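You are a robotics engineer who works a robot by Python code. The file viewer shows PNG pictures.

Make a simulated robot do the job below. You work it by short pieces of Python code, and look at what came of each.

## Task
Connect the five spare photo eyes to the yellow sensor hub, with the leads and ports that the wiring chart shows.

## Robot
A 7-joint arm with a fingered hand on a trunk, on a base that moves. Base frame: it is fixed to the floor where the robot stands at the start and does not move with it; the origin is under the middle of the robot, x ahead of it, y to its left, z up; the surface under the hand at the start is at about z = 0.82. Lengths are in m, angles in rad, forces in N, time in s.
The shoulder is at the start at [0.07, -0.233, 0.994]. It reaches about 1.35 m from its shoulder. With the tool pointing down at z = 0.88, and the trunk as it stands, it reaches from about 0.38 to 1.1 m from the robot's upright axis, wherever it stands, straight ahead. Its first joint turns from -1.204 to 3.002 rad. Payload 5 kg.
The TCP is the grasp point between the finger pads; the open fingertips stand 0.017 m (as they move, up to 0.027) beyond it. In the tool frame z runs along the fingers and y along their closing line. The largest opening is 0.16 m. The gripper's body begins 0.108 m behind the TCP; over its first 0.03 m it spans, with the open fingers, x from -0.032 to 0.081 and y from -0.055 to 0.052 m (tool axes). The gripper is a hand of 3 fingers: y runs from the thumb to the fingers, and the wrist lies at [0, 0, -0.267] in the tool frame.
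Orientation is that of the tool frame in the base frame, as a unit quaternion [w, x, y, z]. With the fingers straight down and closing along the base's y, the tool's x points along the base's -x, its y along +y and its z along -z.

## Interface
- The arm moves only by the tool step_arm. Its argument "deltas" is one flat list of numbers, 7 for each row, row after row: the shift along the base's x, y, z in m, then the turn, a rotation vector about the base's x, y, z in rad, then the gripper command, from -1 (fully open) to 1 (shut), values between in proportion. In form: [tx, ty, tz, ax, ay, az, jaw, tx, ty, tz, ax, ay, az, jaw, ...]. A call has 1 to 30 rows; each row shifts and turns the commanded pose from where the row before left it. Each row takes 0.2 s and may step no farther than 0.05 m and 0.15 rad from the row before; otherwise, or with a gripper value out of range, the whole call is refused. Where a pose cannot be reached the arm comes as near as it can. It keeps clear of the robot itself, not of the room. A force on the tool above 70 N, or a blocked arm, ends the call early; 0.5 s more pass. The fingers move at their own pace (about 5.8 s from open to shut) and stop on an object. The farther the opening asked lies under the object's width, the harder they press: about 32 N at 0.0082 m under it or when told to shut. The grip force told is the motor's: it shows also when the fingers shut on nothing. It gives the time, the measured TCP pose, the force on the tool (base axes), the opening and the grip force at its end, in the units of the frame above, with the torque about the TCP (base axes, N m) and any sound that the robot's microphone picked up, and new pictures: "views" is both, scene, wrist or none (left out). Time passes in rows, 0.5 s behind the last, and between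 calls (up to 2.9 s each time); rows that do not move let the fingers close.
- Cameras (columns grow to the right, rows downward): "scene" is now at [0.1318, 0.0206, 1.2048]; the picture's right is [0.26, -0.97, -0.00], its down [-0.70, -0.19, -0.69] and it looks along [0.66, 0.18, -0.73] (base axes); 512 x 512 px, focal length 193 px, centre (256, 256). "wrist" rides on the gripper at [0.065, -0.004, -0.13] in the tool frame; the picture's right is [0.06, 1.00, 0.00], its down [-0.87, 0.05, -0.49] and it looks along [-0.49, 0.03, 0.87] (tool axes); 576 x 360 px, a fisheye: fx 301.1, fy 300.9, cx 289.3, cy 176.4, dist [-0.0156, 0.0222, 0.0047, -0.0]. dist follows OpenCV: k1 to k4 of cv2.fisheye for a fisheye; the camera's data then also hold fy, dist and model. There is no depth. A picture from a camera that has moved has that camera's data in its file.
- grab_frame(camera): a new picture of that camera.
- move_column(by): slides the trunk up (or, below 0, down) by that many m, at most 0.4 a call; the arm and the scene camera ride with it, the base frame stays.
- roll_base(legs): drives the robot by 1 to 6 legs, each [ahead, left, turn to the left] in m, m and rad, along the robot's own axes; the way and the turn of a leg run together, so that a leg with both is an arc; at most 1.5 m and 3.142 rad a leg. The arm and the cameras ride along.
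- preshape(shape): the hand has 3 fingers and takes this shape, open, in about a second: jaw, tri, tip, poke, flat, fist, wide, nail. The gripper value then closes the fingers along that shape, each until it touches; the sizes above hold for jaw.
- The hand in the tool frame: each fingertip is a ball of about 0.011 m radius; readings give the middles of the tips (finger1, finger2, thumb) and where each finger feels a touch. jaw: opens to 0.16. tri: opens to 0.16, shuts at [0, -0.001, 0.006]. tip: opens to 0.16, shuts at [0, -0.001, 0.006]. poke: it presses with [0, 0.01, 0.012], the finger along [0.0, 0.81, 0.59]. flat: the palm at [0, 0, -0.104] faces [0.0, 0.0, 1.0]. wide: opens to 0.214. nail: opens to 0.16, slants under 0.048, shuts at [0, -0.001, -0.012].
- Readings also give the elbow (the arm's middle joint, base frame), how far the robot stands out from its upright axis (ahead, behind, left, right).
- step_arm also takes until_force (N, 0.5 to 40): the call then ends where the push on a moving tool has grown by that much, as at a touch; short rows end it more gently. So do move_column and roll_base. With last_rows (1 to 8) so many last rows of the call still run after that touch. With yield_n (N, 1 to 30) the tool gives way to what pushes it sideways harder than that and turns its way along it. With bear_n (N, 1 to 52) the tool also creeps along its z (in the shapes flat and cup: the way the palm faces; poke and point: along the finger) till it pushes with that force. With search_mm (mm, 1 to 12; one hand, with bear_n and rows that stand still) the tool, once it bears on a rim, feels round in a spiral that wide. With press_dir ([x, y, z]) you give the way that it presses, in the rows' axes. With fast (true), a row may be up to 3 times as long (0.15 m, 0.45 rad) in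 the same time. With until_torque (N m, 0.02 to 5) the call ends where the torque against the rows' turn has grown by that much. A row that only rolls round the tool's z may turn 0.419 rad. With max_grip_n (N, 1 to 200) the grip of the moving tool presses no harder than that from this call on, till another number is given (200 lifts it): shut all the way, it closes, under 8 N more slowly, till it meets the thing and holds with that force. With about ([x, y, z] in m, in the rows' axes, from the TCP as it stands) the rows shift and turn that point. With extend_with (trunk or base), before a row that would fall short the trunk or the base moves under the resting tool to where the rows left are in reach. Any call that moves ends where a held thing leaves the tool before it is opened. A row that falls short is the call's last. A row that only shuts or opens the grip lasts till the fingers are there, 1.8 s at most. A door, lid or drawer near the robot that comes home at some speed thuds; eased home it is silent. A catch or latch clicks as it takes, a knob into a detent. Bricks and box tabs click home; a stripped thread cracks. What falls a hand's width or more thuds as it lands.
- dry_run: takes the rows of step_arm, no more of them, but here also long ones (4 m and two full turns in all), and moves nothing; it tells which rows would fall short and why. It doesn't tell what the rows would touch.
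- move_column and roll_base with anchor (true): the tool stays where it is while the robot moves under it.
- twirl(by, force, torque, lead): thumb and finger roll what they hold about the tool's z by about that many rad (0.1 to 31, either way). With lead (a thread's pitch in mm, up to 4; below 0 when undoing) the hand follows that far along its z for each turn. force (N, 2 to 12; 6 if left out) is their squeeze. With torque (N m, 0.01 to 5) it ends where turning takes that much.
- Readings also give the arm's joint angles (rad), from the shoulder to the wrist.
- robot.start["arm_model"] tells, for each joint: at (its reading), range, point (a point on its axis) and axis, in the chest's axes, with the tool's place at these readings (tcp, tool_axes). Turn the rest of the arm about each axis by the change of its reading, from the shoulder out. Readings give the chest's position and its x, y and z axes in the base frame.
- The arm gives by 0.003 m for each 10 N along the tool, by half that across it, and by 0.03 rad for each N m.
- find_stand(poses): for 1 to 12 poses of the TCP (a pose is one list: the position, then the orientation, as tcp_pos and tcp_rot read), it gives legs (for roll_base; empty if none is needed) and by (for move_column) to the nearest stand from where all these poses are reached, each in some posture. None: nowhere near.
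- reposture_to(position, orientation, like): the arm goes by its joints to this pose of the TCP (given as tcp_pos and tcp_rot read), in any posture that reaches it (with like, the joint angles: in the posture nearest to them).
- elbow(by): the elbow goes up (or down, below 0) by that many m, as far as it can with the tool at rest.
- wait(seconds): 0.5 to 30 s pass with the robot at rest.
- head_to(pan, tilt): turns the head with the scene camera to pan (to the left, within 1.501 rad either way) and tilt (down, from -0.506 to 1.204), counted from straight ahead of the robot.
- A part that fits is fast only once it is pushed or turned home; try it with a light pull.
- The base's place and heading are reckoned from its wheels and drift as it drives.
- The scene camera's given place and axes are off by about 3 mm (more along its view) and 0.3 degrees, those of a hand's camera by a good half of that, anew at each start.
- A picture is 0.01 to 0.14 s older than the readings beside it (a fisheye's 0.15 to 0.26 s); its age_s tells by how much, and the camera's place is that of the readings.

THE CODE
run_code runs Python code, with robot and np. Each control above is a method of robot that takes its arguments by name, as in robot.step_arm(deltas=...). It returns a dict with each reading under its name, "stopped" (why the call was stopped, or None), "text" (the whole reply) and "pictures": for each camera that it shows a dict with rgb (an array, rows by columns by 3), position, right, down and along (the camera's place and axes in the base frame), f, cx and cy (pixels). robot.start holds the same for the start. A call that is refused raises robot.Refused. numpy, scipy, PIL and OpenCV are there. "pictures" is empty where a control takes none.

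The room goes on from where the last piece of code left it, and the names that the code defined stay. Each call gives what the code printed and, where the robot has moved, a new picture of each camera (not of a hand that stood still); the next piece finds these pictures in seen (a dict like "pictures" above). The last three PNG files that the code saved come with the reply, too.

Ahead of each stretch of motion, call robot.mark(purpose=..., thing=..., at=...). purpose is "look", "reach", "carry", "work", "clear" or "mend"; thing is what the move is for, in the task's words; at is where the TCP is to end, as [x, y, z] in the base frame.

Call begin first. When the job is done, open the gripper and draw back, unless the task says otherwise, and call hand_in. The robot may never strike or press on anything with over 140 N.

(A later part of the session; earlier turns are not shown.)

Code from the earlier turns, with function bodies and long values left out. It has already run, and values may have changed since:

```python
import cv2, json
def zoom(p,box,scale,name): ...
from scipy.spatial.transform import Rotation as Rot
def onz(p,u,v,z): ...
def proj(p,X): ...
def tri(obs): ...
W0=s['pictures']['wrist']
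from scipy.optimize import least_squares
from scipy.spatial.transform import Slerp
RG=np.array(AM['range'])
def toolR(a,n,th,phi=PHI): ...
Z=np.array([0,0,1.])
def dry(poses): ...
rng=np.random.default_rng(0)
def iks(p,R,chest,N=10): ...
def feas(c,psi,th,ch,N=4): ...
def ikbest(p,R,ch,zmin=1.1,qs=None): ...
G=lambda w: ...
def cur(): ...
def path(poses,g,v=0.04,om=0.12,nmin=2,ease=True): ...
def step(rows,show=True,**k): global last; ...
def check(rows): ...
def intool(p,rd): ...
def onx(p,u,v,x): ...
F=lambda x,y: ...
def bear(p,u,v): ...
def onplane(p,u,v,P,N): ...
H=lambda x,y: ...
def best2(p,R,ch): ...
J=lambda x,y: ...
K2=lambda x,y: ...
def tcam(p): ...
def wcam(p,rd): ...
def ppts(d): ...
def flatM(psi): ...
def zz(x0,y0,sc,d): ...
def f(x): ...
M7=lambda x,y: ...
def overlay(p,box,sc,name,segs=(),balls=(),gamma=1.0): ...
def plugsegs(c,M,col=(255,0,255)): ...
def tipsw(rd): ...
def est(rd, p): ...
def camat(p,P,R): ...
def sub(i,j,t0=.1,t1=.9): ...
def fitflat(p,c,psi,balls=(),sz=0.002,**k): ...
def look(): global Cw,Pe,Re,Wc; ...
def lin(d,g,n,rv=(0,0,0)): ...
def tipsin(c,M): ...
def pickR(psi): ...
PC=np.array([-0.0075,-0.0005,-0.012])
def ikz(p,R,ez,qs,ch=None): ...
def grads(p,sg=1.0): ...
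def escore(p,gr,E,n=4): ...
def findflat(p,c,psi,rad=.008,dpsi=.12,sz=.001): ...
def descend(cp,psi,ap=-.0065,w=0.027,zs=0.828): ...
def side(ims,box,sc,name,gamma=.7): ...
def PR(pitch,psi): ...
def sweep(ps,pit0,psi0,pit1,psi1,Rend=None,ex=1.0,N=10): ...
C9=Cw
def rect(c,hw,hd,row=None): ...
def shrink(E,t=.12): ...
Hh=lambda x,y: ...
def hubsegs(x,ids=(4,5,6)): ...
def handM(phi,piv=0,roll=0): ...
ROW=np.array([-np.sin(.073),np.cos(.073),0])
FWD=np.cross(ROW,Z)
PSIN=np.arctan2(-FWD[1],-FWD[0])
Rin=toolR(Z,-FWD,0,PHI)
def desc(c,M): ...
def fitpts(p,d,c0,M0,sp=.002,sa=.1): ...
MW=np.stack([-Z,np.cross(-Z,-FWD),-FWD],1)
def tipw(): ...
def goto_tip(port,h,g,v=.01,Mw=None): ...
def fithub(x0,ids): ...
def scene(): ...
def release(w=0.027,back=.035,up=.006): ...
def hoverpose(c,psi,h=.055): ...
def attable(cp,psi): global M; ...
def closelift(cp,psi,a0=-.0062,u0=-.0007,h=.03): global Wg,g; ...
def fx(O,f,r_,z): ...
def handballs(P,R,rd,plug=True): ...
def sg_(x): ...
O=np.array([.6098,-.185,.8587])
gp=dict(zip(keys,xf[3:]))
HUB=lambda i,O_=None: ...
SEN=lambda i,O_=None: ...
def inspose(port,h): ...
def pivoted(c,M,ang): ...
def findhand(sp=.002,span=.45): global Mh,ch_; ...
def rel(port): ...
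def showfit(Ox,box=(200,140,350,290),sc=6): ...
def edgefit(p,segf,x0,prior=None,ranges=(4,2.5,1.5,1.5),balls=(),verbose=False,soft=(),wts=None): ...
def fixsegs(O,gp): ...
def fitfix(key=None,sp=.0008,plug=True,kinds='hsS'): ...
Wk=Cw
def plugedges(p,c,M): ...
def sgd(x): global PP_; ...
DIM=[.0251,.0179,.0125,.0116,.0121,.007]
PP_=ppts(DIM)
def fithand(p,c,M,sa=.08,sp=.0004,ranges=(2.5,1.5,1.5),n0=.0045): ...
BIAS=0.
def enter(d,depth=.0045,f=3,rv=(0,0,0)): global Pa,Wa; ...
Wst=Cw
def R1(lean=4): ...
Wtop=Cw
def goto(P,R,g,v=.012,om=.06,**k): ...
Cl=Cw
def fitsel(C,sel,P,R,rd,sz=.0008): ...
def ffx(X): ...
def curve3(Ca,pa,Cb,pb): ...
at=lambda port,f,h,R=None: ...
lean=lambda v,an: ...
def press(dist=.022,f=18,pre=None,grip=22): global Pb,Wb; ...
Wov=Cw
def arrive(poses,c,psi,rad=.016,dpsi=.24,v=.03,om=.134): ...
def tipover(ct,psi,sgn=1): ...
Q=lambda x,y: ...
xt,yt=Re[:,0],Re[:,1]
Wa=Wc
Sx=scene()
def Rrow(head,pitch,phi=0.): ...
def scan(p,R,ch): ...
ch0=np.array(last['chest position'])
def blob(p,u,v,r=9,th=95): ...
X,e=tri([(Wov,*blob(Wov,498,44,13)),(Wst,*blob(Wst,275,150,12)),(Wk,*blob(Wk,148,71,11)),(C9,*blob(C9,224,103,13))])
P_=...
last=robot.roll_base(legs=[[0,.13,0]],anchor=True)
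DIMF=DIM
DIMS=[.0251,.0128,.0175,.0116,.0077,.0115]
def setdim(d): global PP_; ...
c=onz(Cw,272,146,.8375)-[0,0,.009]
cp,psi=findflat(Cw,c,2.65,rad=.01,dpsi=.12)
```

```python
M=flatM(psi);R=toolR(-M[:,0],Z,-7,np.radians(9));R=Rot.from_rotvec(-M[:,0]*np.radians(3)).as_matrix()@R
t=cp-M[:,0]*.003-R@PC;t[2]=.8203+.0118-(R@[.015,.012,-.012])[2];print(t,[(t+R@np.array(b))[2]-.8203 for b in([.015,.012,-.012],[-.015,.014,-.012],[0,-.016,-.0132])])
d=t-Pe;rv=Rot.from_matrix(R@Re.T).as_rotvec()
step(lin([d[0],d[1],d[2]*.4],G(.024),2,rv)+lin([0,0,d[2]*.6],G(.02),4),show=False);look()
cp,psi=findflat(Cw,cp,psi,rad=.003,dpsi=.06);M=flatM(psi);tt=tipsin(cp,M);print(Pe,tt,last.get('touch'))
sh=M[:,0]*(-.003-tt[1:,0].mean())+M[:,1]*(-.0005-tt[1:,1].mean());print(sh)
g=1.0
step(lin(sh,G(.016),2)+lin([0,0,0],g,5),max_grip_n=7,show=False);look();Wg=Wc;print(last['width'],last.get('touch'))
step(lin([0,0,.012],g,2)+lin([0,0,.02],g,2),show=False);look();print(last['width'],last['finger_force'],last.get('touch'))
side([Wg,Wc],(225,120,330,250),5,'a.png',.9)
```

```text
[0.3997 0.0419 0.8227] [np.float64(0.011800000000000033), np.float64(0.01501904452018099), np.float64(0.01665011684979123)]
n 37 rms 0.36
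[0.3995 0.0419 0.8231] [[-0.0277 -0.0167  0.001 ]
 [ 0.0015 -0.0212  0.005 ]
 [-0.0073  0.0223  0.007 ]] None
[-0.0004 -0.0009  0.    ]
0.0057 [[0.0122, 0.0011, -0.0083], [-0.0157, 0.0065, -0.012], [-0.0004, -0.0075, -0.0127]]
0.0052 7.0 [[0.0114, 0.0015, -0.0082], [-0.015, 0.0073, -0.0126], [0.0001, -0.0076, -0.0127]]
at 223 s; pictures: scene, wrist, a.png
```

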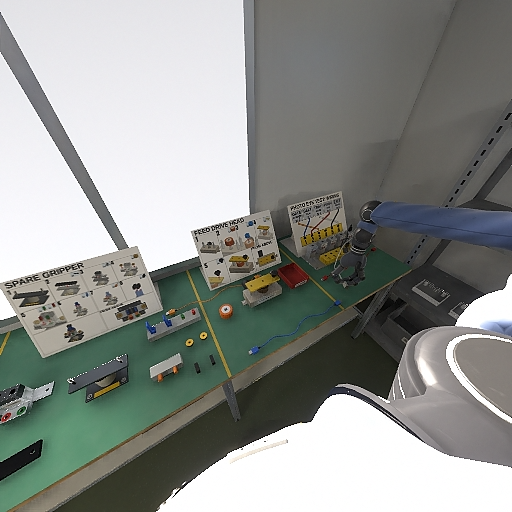

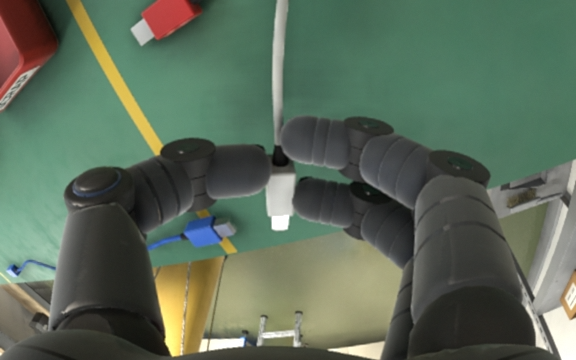

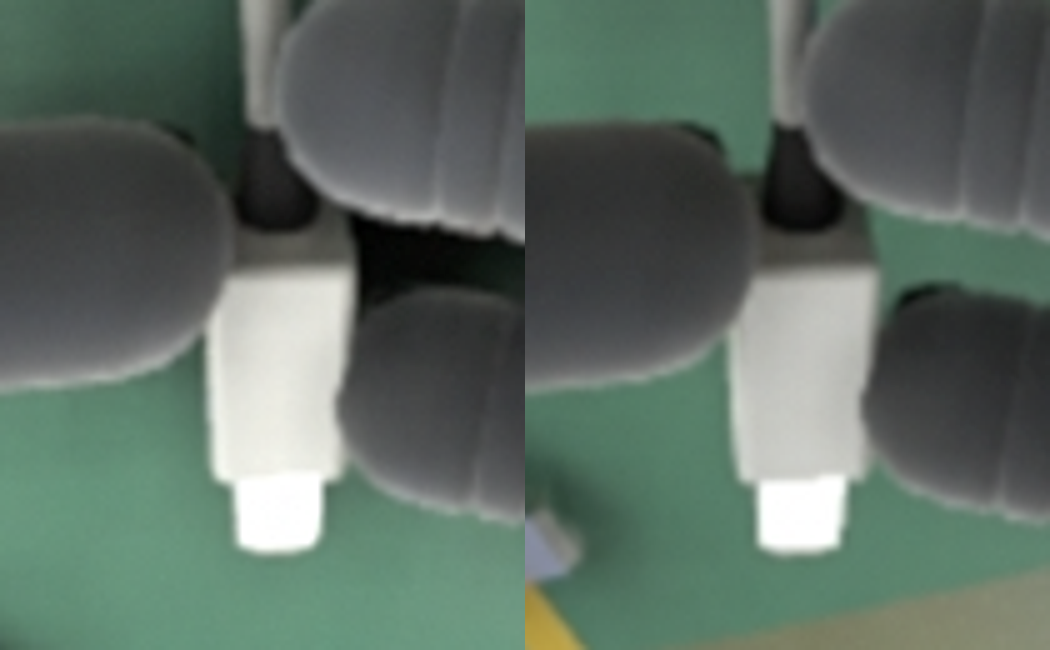

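```python
DIMS=[.0251,.0128,.0175,.0125,.0077,.0115];setdim(DIMS)
def fitside(c,M):
    T_=tcam(Wc);Mx=lambda x:M@Rot.from_rotvec(x[3:]).as_matrix();pv=np.array([-.0075,-.001,-.0126])
    E=np.array([sub('Flt','Frt'),sub('Blt','Brt'),sub('Tlt','Trt',.3,.7),sub('Flt','Blt',.02,.95),sub('Frb','Brb'),sub('Frt','Frb'),sub('Tlt','Rlt',.15,.7),sub('Trt','Rrt',.15,.7),sub('Blt','Blb',.1,.6),sub('Blb','Brb',.8,.95)])
    x=edgefit(T_,lambda x:x[:3]+E@Mx(x).T,np.r_[c,0,0,0],prior=lambda x:np.r_[(x[:3]-c)/.01,x[3:]/.06,((pv-x[:3])@Mx(x)[:,2]-.0062)/.0004],balls=[(np.array(t),.0105) for t in last['fingertips']],verbose=True,ranges=(3.5,2,1.5,1.5))
    return x[:3],Mx(x)
ch_,Mh=fitside(np.array([-.0105,0,-.006]),handM(np.radians(-1),-np.radians(7),np.radians(-6)));desc(ch_,Mh)
overlay(tcam(Wc),(235,135,325,245),6,'b.png',plugsegs(ch_,Mh),gamma=.9)
MWr=np.stack([-Z,np.cross(-Z,ROW),ROW],1)
R=MWr@Mh.T;print('heading',np.degrees(np.arctan2(R[1,2],R[0,2])),'pitch',np.degrees(np.arcsin(-R[2,2])))
def chartgap(P,R):
    X=P+R@np.array([0,-.0643,-.0563])-SEN(2);return (0.0653+.6*X[2]-X@FWD)*.857
for yw in(0,3,6):
    R_=Rot.from_rotvec(Z*np.radians(yw)).as_matrix()@R;print(yw,chartgap(SEN(2)-Z*.012-R_@(ch_+Mh[:,0]*.0249),R_))
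```

```text
n 21 rms 0.31
c [-0.0109 -0.0003 -0.0058] tip [-0.0357 -0.0007 -0.0036] yaw 0.9 pivot 5.1 roll -6.1
  tips in plug [-0.0278 -0.0087  0.0035  0.0036 -0.0146  0.0082 -0.0108  0.0175  0.0045] touch [array([-0.0224, -0.0014,  0.0005]), array([ 0.0034, -0.0069,  0.0079]), array([-0.0114,  0.0081,  0.0051])]
heading -91.89482393036704 pitch 5.0727712976669
0 0.01078759656475968
3 0.012767513502316065
6 0.01490415474441267
at 223 s; pictures: b.png
```

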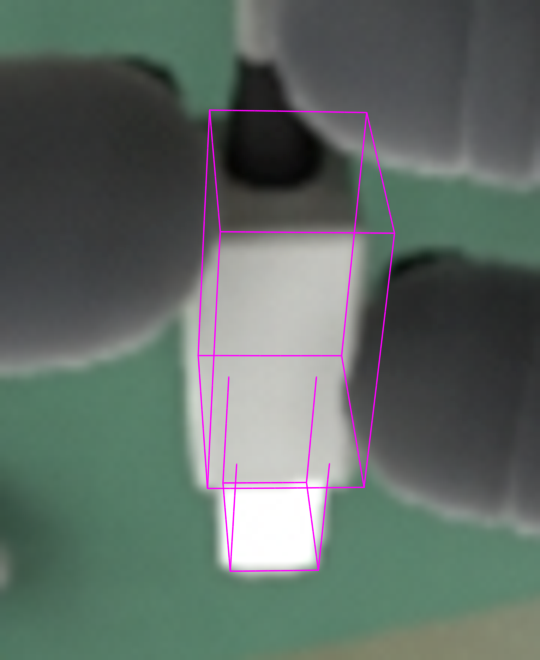

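```python
def fitpts2(d,c0,M0,n0):
    T_=tcam(Wc);pv=np.array([-.0075,-.001,-.0126])
    def f(x):
        M=M0@Rot.from_rotvec(x[3:]).as_matrix()
        return np.r_[np.ravel([proj(T_,x[:3]+M@PP_[k])[0]-uv for k,uv in d.items()])/.4,x[3:]/.15,((pv-x[:3])@M[:,2]-n0)/.0003]
    o=least_squares(f,np.r_[c0,0,0,0],x_scale='jac');print('res',(o.fun[:-4]*.4).round(1));return o.x[:3],M0@Rot.from_rotvec(o.x[3:]).as_matrix()
ch_,Mh=fitpts2(zz(235,135,6,dict(Blt=(366,237),Flt=(351,489),Frt=(199,486),Frb=(187,365),Tlt=(317,569),Trt=(223,567))),ch_,Mh,.0062);desc(ch_,Mh)
Mw2=Rot.from_rotvec(Z*np.radians(4)).as_matrix()@Rot.from_rotvec(FWD*np.radians(2)).as_matrix()@MWr
R=Mw2@Mh.T;tipT=ch_+Mh[:,0]*.0249
print('heading',np.degrees(np.arctan2(R[1,2],R[0,2])),'pitch',np.degrees(np.arcsin(-R[2,2])),chartgap(SEN(2)-Z*.012-R@tipT,R))
tgt=SEN(2)+Z*.035-FWD*.004-R@tipT
robot.mark(purpose='carry',thing='white lead to the TRAY photo eye',at=list(SEN(2)-Z*.012-R@tipT))
SL=Slerp([0,1],Rot.from_matrix([cur()[1],R]))
rows=path([([.46,.0,.95],SL(.3).as_matrix()),([.58,-.08,1.0],SL(.75).as_matrix()),(tgt,R)],g,v=.022,om=.1);print(len(rows))
if check(rows):
    step(rows);look()
    overlay(Cw,(150,100,420,340),4,'a.png',[(e[0],e[1],(255,0,0)) for k,e in fixsegs(O,gp)]+plugsegs(Pe+Re@ch_,Re@Mh),gamma=.8)
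```

```text
res [ 0.1 -0.2  0.2 -0.3 -0.5  1.1  0.3 -1.2 -0.5 -0.   0.5  0.8]
c [-0.0113 -0.0017 -0.0058] tip [-0.036  -0.001  -0.0032] yaw -1.6 pivot 6.0 roll -5.4
  tips in plug [-0.0278 -0.0113  0.0032  0.0038 -0.0159  0.0083 -0.012   0.0156  0.0046] touch [array([-0.0227, -0.0038,  0.0004]), array([ 0.0032, -0.0082,  0.008 ]), array([-0.0122,  0.0061,  0.0051])]
heading -87.30866308986762 pitch 7.999565338793916 0.01821892218041243
21
would fall short: row 15, 16, 17, 18, 19, 21 (row 15: joint 3, 5 at its end (1 is at the shoulder); short by 0.013 m and 0.087 rad; another posture of the arm reaches the last pose; with extend_with the robot looks for a place from which the rows are in reach)
at 223 s; pictures: scene, wrist
```

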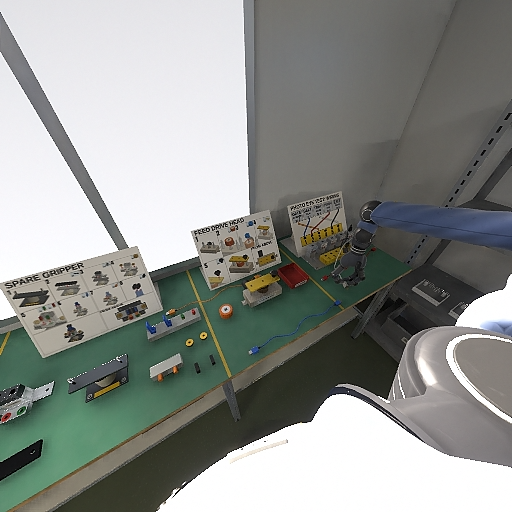

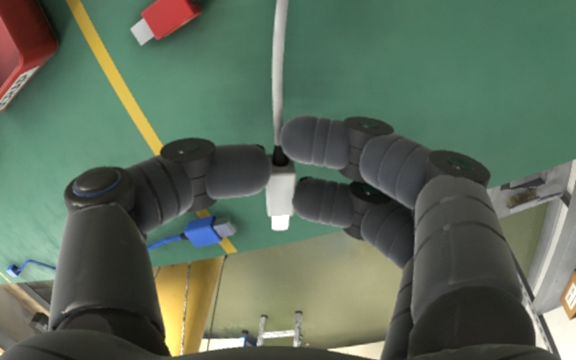

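```python
for p1,p2 in((.6,.2),(.4,.1),(.3,.05)):
    poses=[([.50,-.02,.95],Rrow(np.radians(-35),p1)),([.62,-.08,.99],Rrow(np.radians(-62),p2)),(tgt,R)]
    rows=path(poses,g,v=.022,om=.11);print(len(rows))
    okk=check(rows) and check(path(poses+[(tgt-Z*.05,R)],g,v=.03,om=.13))
    if okk:break
if okk:
    step(rows);look()
    overlay(Cw,(150,100,420,340),4,'a.png',[(e[0],e[1],(255,0,0)) for k,e in fixsegs(O,gp)]+plugsegs(Pe+Re@ch_,Re@Mh),gamma=.8)
```

```text
23
t: 231.7
tcp_pos: [0.6669, -0.1262, 0.9728]
tcp_rot: [0.449, 0.539, -0.529, 0.477]
wrist_force: [0.0, -0.3, -0.2]
moment: [0.0, 0.04, 0.02]
width: 0.0052
finger_force: 6.6
fingertips: [[0.0164, 0.0091, -0.0108], [-0.015, 0.0144, -0.0115], [0.0, -0.0157, -0.0127]]
touch: [[0.0113, 0.001, -0.0081], [-0.0149, 0.0062, -0.0135], [0.0001, -0.0078, -0.0116]]
joint angles: [0.939, 1.133, -1.299, 1.47, -0.007, -1.812, -2.733]
elbow: [0.1783, 0.0141, 1.1892]
joints allow a turn about the tool's z of: [6.283, -1.222]
chest position: [-0.1149, 0.7267, 1.3434]
at 232 s; pictures: scene, wrist, a.png
```

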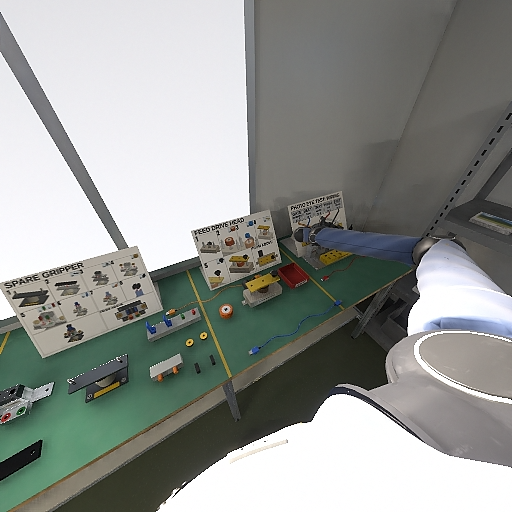

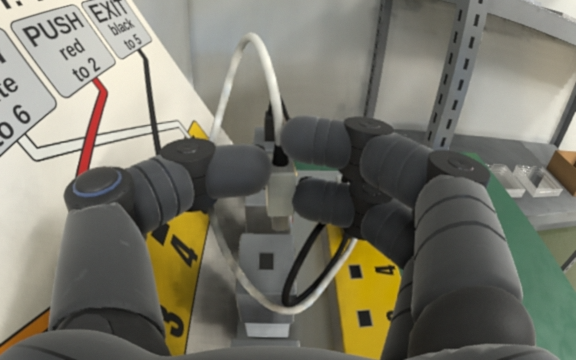

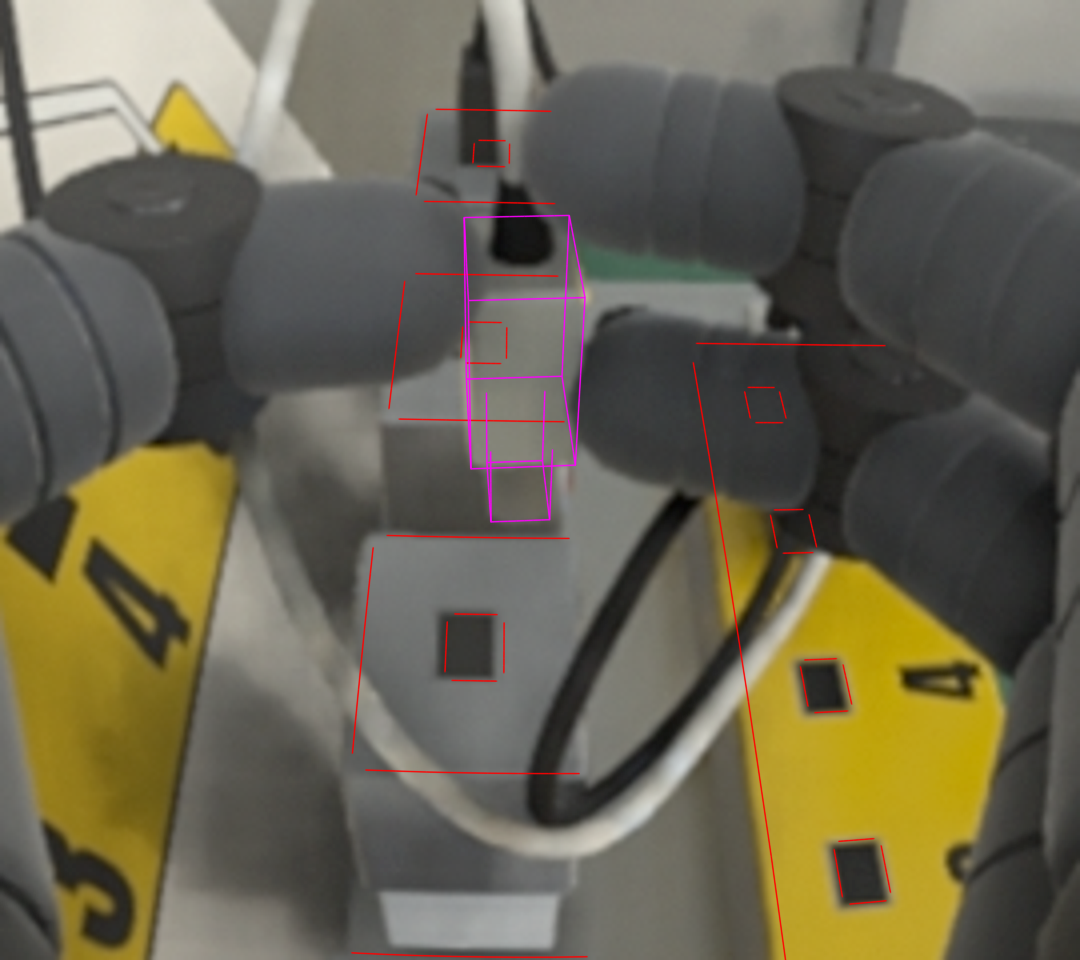

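```python
Ox=fitfix(('s',2),sp=.002);O=np.r_[Ox[:2],O[2]]
Mw2=Rot.from_rotvec(Z*np.radians(3)).as_matrix()@MWr
goto_tip(SEN(2,Ox),.009,g,v=.008,Mw=Mw2)
Ox=fitfix(('s',2),sp=.001);d=rel(SEN(2,Ox))
zoom(np.uint8((Wc['rgb']/255.)**.7*255),(235,135,325,275),7,'a.png');print(last.get('touch'))
```

```text
n 63 rms 0.32
O [ 0.6112 -0.1844  0.8596]
None [-0.2, 0.8, -1.0]
n 46 rms 0.34
O [ 0.6114 -0.1839  0.8595]
tip-port fwd,row,up [ 0.0008 -0.0006  0.008 ] tilt fwd,row [-0.   0.1]
[[0.0113, 0.001, -0.0077], [-0.0152, 0.0074, -0.0136], [0.0002, -0.0078, -0.0127]]
at 233 s; pictures: scene, wrist, a.png
```

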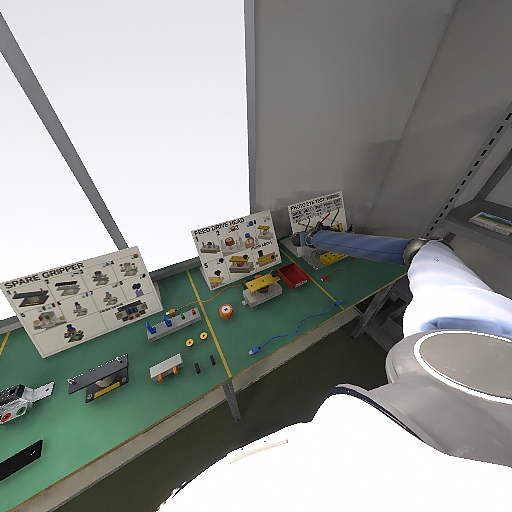

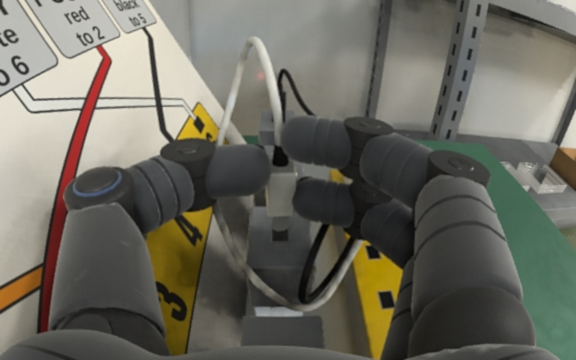

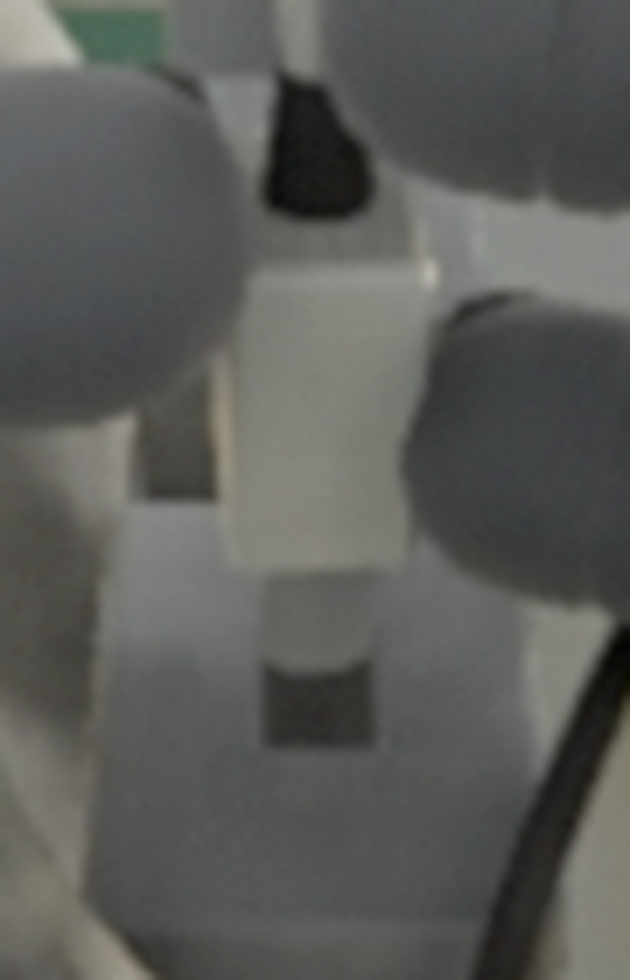

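```python
ch_,Mh=fitpts2(zz(235,135,7,dict(Blt=(435,262),Flt=(408,571),Frt=(229,569),Frb=(213,440),Tlt=(373,670),Trt=(263,670))),ch_,Mh,.0064);desc(ch_,Mh)
d=rel(SEN(2,Ox));pc=onz(Cw,235+319/7-.5,135+748/7-.5,SEN(2,Ox)[2])-SEN(2,Ox);print('port near edge',pc@FWD,pc@ROW)
d[0]-=pc@FWD;d[1]-=pc@ROW-.0063;print(d)
robot.mark(purpose='work',thing='white plug into the TRAY photo eye',at=list(Pe-[0,0,.02]))
enter(d,depth=.005,f=3.5);print(last.get('touch'))
```

```text
res [-0.3 -0.2  0.8 -0.5  0.2  1.   0.3 -1.6 -1.   0.3 -0.   1.1]
c [-0.0112 -0.0017 -0.0058] tip [-0.0361 -0.0012 -0.0046] yaw -1.3 pivot 2.7 roll -7.2
  tips in plug [-0.0276 -0.0109  0.0051  0.0039 -0.0152  0.0078 -0.0118  0.0144  0.0046] touch [array([-0.0225, -0.0031,  0.0012]), array([ 0.0038, -0.008 ,  0.0091]), array([-0.0119,  0.0066,  0.0056])]
tip-port fwd,row,up [0.001  0.0008 0.0081] tilt fwd,row [0.4 3.4]
port near edge 2.9893721876047104e-05 0.0064130366441311724
[0.0009 0.0007 0.0081]
stopped in row 15: the force on the tool changed by as much as was asked; the commanded pose now lies on the row's line, as far along as the tool got [-0.5, 0.8, 3.2] 0.0052 moved [-0.0008 -0.0015 -0.0098] [ 0.6735 -0.1252  0.9363]
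[[0.0108, 0.0007, -0.008], [-0.0166, 0.0066, -0.0128], [0.0003, -0.0082, -0.0122]]
at 237 s; pictures: scene, wrist, b.png
```

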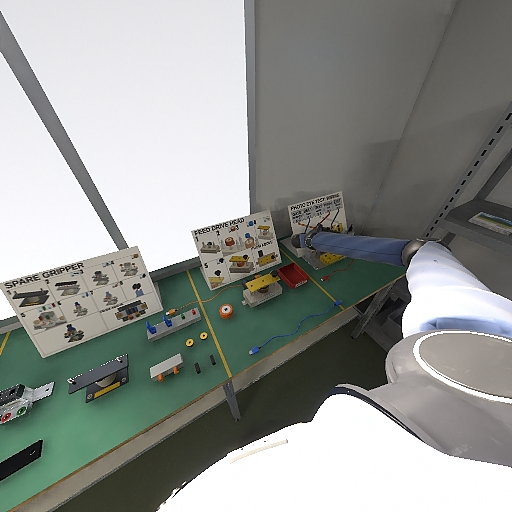

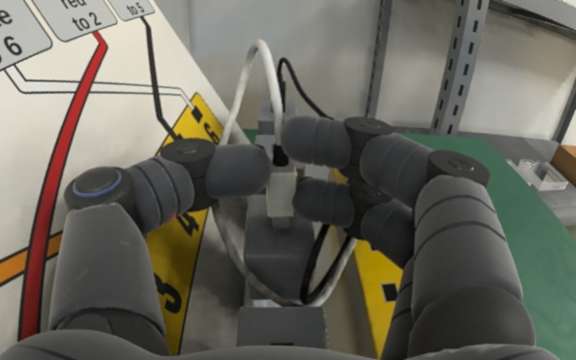

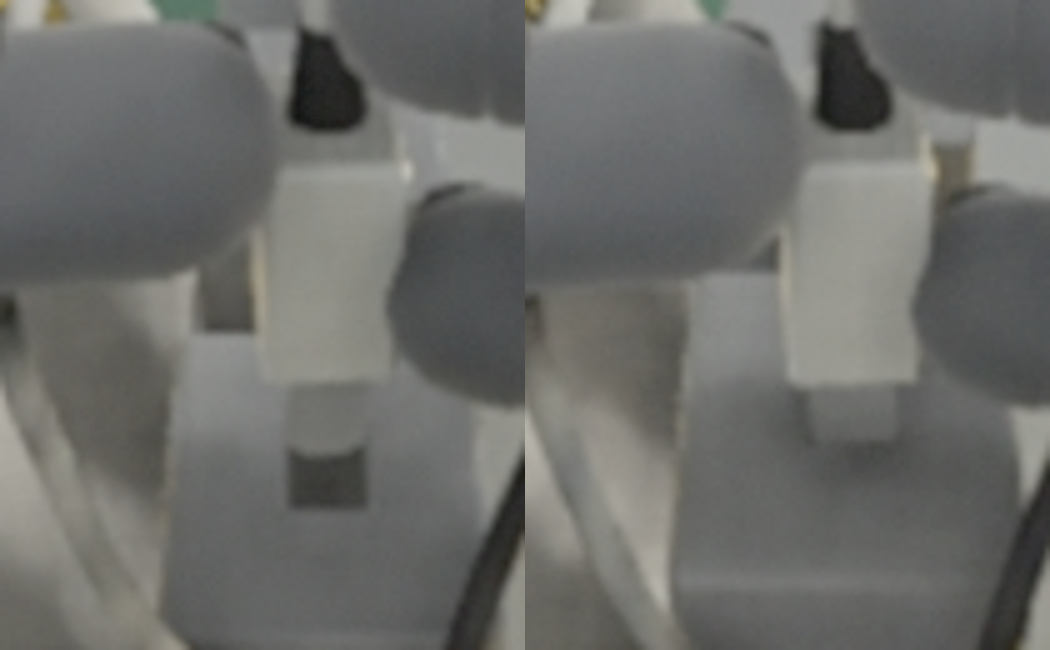

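```python
ok=press(dist=.021,f=18,pre=-ROW*.0008,grip=22);print(ok)
```

```text
heard snap stopped in row 17: the force on the tool changed by as much as was asked; the commanded pose now lies on the row's line, as far along as the tool got [-1.2, 2.1, 4.4] 0.003 22.4 moved [ 0.0005  0.0008 -0.0106] [ 0.674  -0.1244  0.9257] [[0.0118, 0.0014, -0.0086], [-0.0147, 0.0074, -0.0119], [-0.0005, -0.0069, -0.0107]]
pull: stopped in row 5: the force on the tool changed by as much as was asked; the commanded pose now lies on the row's line, as far along as the tool got None [-0.001  -0.001   0.0005] [0.2, 1.4, -1.3]
True
at 243 s; pictures: scene, wrist, b.png
```

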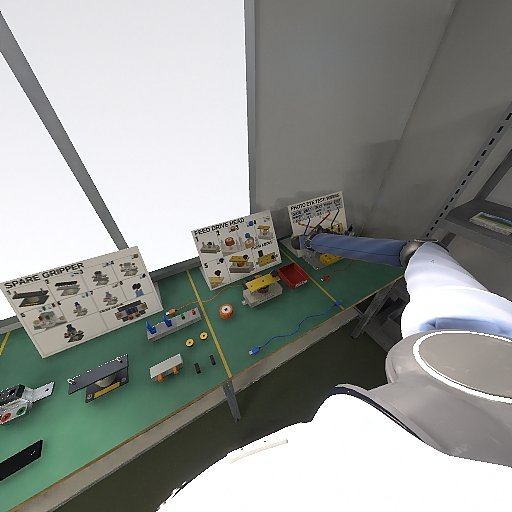

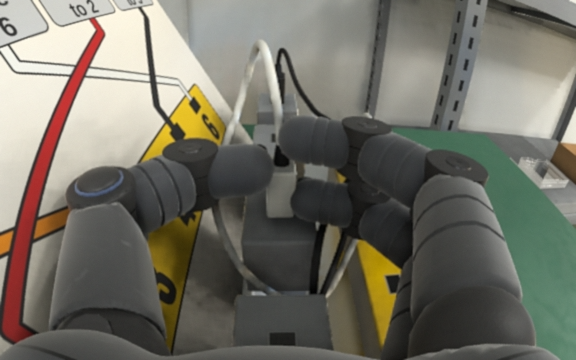

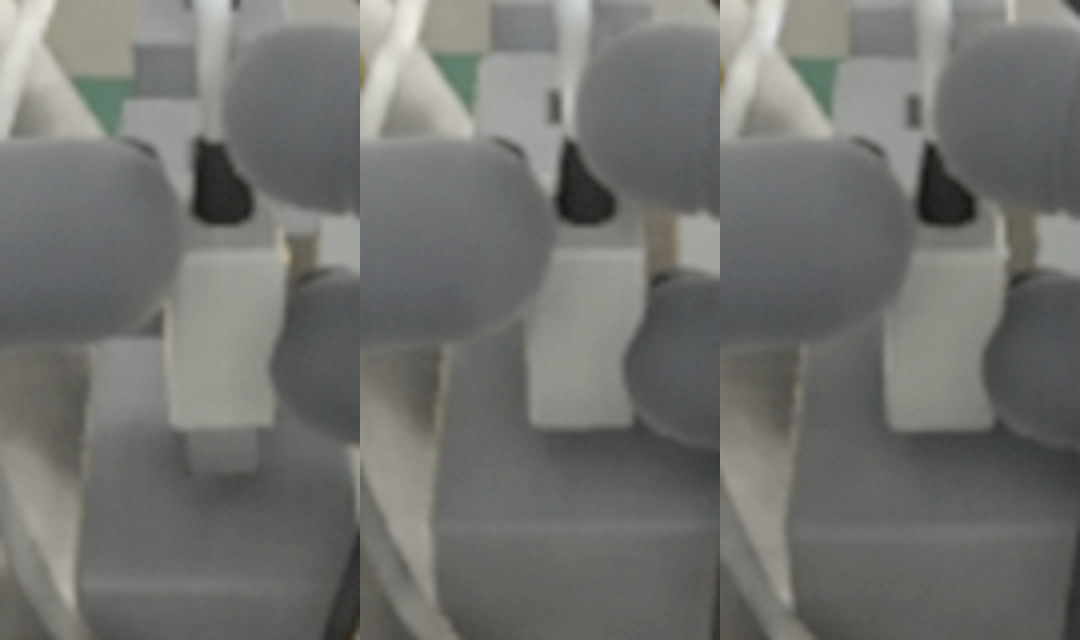

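```python
setdim(DIMF)
robot.mark(purpose='clear',thing='white plug in the TRAY photo eye',at=list(Pe+ROW*.05+Z*.04))
gw=G(.018)
step(lin(Z*.003,G(.014),2)+lin(Z*.008+ROW*.012,gw,2)+lin(Z*.03+ROW*.04,gw,4),show=False);look();Wrel=Wc;print(last['stopped'],last['wrist_force'])
c=np.array([.337,.131,.827]);psi=-1.5
tgt,R=hoverpose(c,psi)
robot.mark(purpose='reach',thing='right plug of the blue lead',at=[tgt[0],tgt[1],.82])
zoom(Wrel,(150,20,450,300),3,'a.png')
cp,psi=arrive([([.60,-.04,1.0],Rrow(np.radians(-55),.3)),([.48,.03,.98],lean([.7,-.7,0],.6)@pickR(1.3)),([.38,.10,.93],lean([.7,-.7,0],.25)@pickR(-.2)),(tgt,R)],c,psi,rad=.011,dpsi=.16)
```

```text
None [-0.6, 0.0, 0.8]
33
would fall short: row 9, 10, 11 (row 9: joint 3, 5 at its end (1 is at the shoulder); short by 0.009 m and 0.105 rad; another posture of the arm reaches the last pose; with extend_with the robot looks for a place from which the rows are in reach)
at 244 s; pictures: scene, wrist, a.png
```

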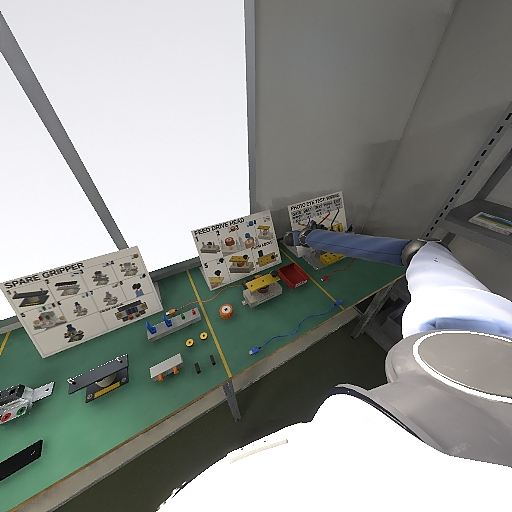

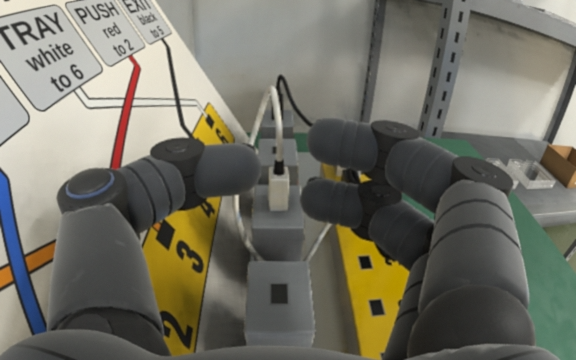

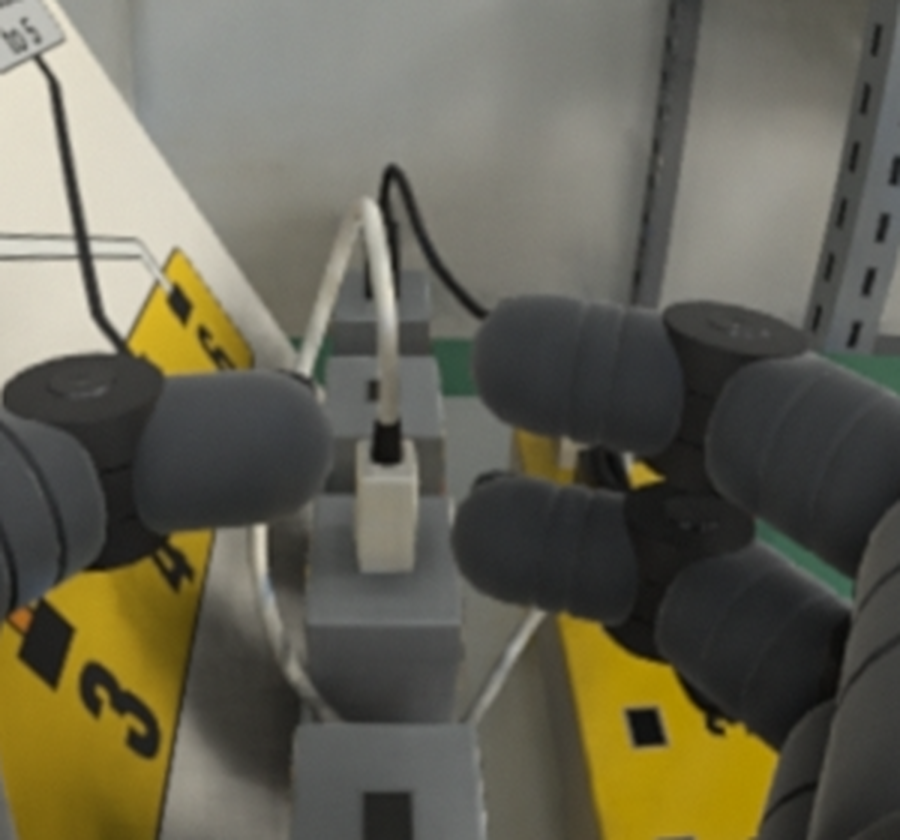

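```python
import inspect
S=robot.grab_frame(camera='scene')['pictures']['scene']
zoom(S,(0,0,512,512),2,'a.png')
print(O,ROW,FWD,PSIN,Rin,MW,PC,BIAS,DIMF,DIMS)
print(last['text'])
```

```text
[ 0.6112 -0.1844  0.8587] [-0.0729  0.9973  0.    ] [ 0.9973  0.0729 -0.    ] -3.068592653589793 [[-0.0213  0.0697  0.9973]
 [ 0.2916 -0.9538  0.0729]
 [ 0.9563  0.2924  0.    ]] [[-0.     -0.0729 -0.9973]
 [-0.      0.9973 -0.0729]
 [-1.      0.      0.    ]] [-0.0075 -0.0005 -0.012 ] 0.0 [0.0251, 0.0179, 0.0125, 0.0116, 0.0121, 0.007] [0.0251, 0.0128, 0.0175, 0.0125, 0.0077, 0.0115]
t: 244.5
tcp_pos: [0.6682, -0.0725, 0.9678]
tcp_rot: [0.458, 0.527, -0.525, 0.487]
wrist_force: [-0.6, 0.0, 0.8]
moment: [0.01, 0.03, -0.02]
width: 0.0189
finger_force: 0.1
shape: nail
fingertips: [[0.0151, 0.0199, -0.0122], [-0.015, 0.019, -0.0122], [0.0, -0.0216, -0.0132]]
joint angles: [0.927, 1.08, -1.271, 1.499, -0.164, -1.915, -2.585]
elbow: [0.203, 0.0262, 1.1769]
joints allow a turn about the tool's z of: [6.283, -0.873]
trunk travel left (down, up): [-0.734, 0.206]
robot x, y, heading: [-0.1227, 0.7326, 0.009]
stands out: [0.87, 0.28, 0.28, 0.82]
chest position: [-0.1155, 0.727, 1.3442]
chest axes: [[0.9999, 0.0093, -0.0038], [-0.0093, 0.9999, 0.0057], [0.0038, -0.0057, 1.0]]
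head pan, tilt: [-0.452, 0.7]
at 244 s; pictures: a.png
```

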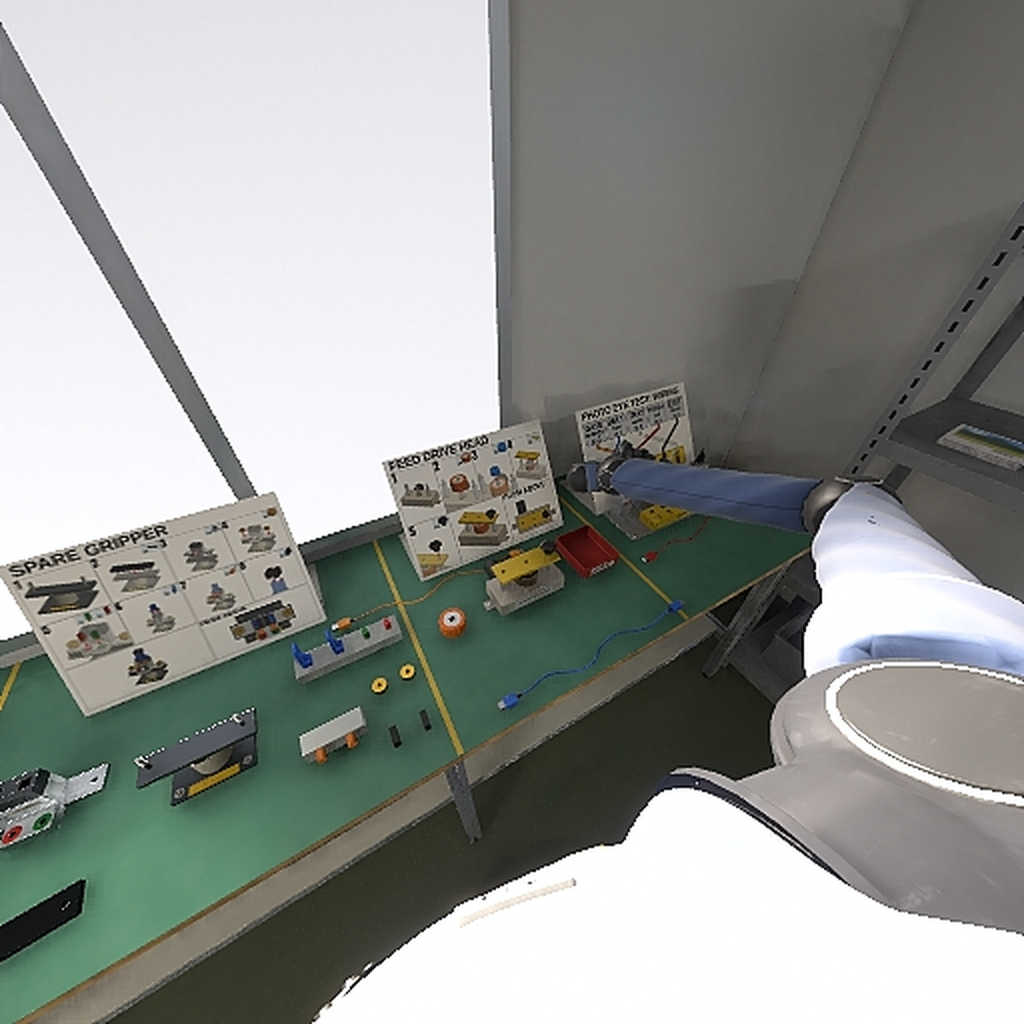

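```python
c=np.array([.337,.131,.827]);psi=-1.5
tgt,R=hoverpose(c,psi);print(tgt)
cands={
'a':[([.62,-.06,.99],Rrow(np.radians(-62),.2)),([.50,-.02,.95],Rrow(np.radians(-35),.6)),([.42,.05,.92],lean([1,-.3,0],.45)@pickR(-2.6)),(tgt,R)],
'b':[([.62,-.06,.99],Rrow(np.radians(-62),.2)),([.50,-.02,.95],Rrow(np.radians(-35),.6)),([.45,.02,.92],lean([1,-.5,0],.45)@pickR(1.0)),([.40,.07,.90],lean([1,-.5,0],.2)@pickR(-.2)),(tgt,R)],
'c':[([.62,-.06,.99],Rrow(np.radians(-62),.2)),([.50,-.02,.95],Rrow(np.radians(-35),.6)),([.42,.05,.91],lean([1,-.5,0],.35)@pickR(.2)),(tgt,R)],
}
for k,ps in cands.items():
    rows=path(ps,G(.027),v=.03,om=.134);print(k,len(rows),check(rows))
ch=(np.array(last['chest position']),np.array(last['chest axes']).T)
print(Rrow(np.radians(-35),.6), pickR(1.0))
```

```text
[0.3343 0.1442 0.875 ]
would fall short: row 18, 19, 20, 21, 22, 23, 24, 25, 26, 27, 28, 29, 30 (row 18: joint 2, 7 at its end (1 is at the shoulder); short by 0.008 m and 0.105 rad; another posture of the arm reaches the last pose; with extend_with the robot looks for a place from which the rows are in reach)
a 30 False
b 40 True
c 39 True
[[ 0.4625 -0.5736  0.6761]
 [-0.3239 -0.8192 -0.4734]
 [ 0.8253 -0.     -0.5646]] [[-0.2707 -0.9627 -0.    ]
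 [-0.9627  0.2707 -0.    ]
 [ 0.      0.     -1.    ]]
at 244 s; pictures: scene, wrist
```

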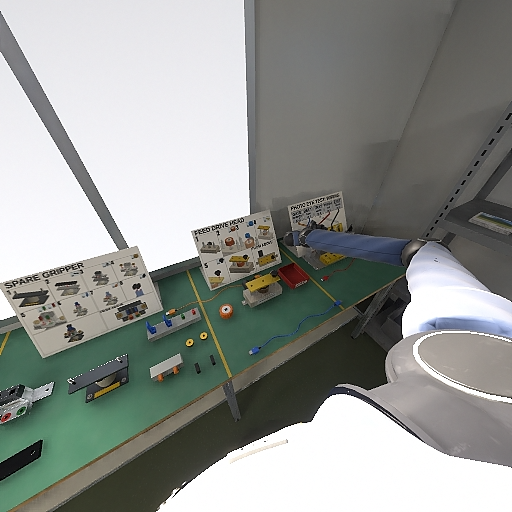

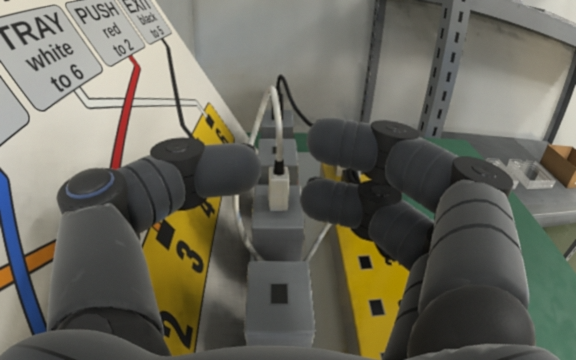

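```python
robot.mark(purpose='reach',thing='right plug of the blue lead',at=[.334,.144,.82])
cp,psi=arrive(cands['c'],c,-1.5)
```

```text
39
None [0.3367 0.1445 0.8754] 0.0245 [1.7, 1.599, -1.951, 2.159, -1.365, -0.141, 1.763]
n 29 rms 0.4
[0.3363 0.1301 0.8254] -1.5038810733199341
at 254 s; pictures: scene, wrist, b.png
```

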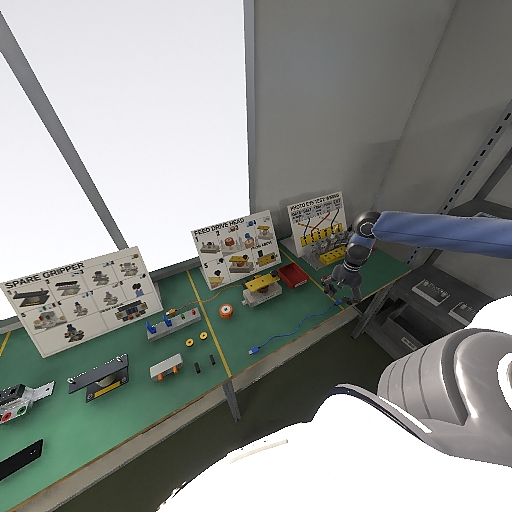

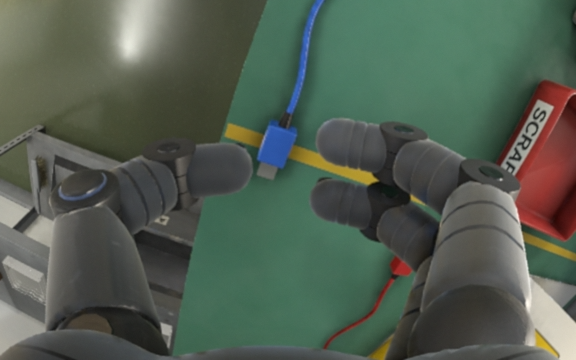

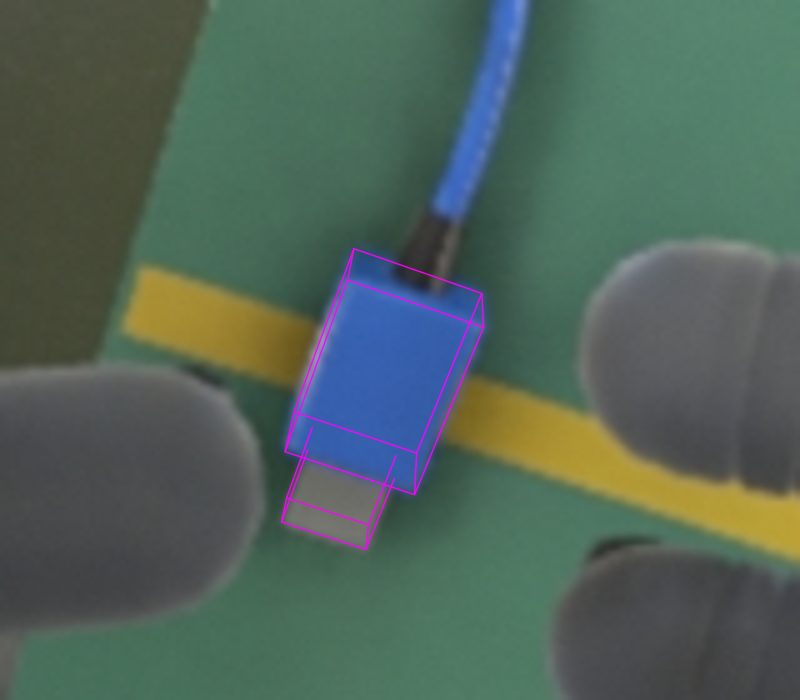

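```python
print('edge',onz(Cw,225,130,.8205),onz(Cw,178,345,.8205),onz(Cw,267,2,.8205))
descend(cp,psi,ap=-.0068,zs=.826)
cp,psi=attable(cp,psi)
```

```text
edge [0.3016 0.1234 0.8205] [ 0.3266 -0.1866  0.8205] [0.2948 0.2105 0.8205]
t: 258.3
tcp_pos: [0.3321, 0.1423, 0.8192]
tcp_rot: [0.001, 0.567, 0.824, 0.003]
wrist_force: [0.0, 0.1, 0.7]
moment: [0.0, -0.02, 0.0]
width: 0.0249
finger_force: 0.0
fingertips: [[0.0154, 0.0236, -0.0119], [-0.0152, 0.0245, -0.0115], [-0.0002, -0.0251, -0.0136]]
joint angles: [1.604, 1.576, -2.0, 2.121, -1.227, -0.208, 1.724]
elbow: [-0.0132, -0.0565, 1.3299]
joints allow a turn about the tool's z of: [1.222, -4.712]
chest position: [-0.1187, 0.7276, 1.3432]
stopped in row 9: the force on the tool changed by as much as was asked; the commanded pose now lies on the row's line, as far along as the tool got
n 40 rms 0.36
[0.3325 0.1423 0.8188] [0.3359 0.1291 0.8262] -1.4918941129263235
[[-0.0349 -0.0159  0.0046]
 [-0.0058 -0.0254  0.0042]
 [-0.0062  0.0264  0.0061]]
at 258 s; pictures: scene, wrist, a.png
```

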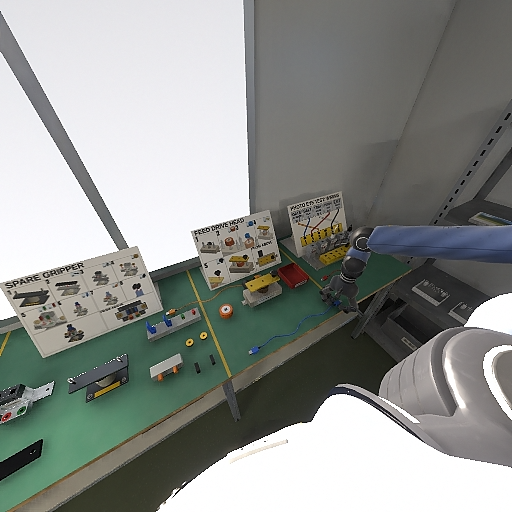

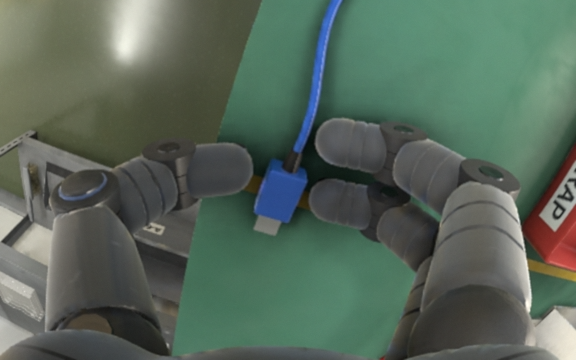

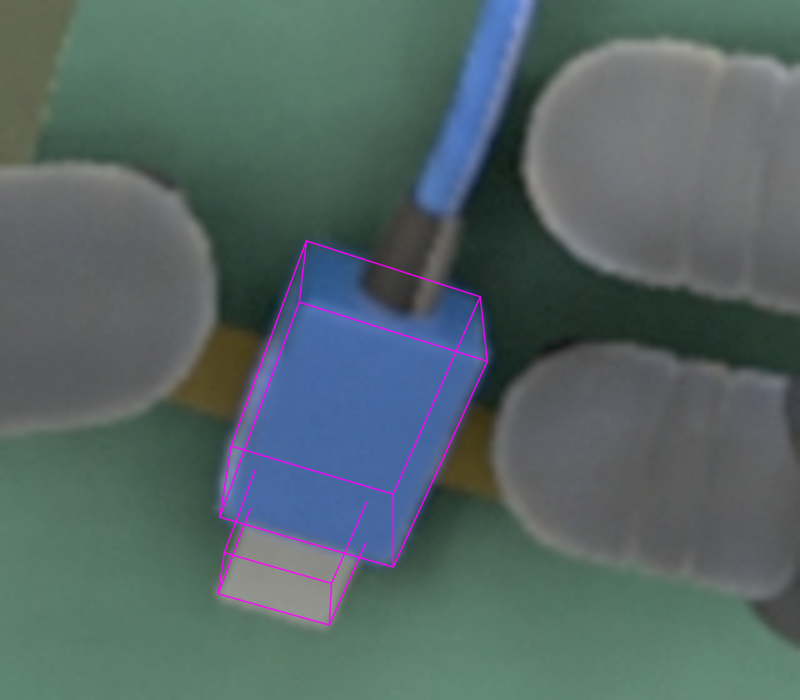

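```python
robot.mark(purpose='carry',thing='blue plug to hub port 1',at=[float(x) for x in HUB(1)+[0,0,.045]])
closelift(cp,psi)
ch_,Mh=np.array([-.0143,-.0033,-.007]),handM(np.radians(13),-.05); findhand(sp=.0004,span=.2)
overlay(Cw,(210,110,370,250),5,'b.png',plugsegs(Pe+Re@ch_,Re@Mh),gamma=.7)
```

```text
shift [ 0.0012  0.0003 -0.    ]
0.0116 6.0
None 0.0103 6.2 [None, [-0.0128, 0.0067, -0.0114], [-0.0027, -0.0088, -0.0115]]
n 27 rms 0.44
c [-0.0134 -0.0039 -0.0079] tip [-0.0375 -0.0099 -0.0083] yaw 13.8 pivot -0.9 roll -0.0
  tips in plug [-0.0316 -0.0106  0.0047 -0.003  -0.0186  0.0047 -0.0097  0.017   0.007 ] touch [array([-0.003 , -0.0102,  0.0036]), array([-0.0091,  0.0073,  0.0038])]
at 262 s; pictures: scene, wrist, a.png, b.png
```

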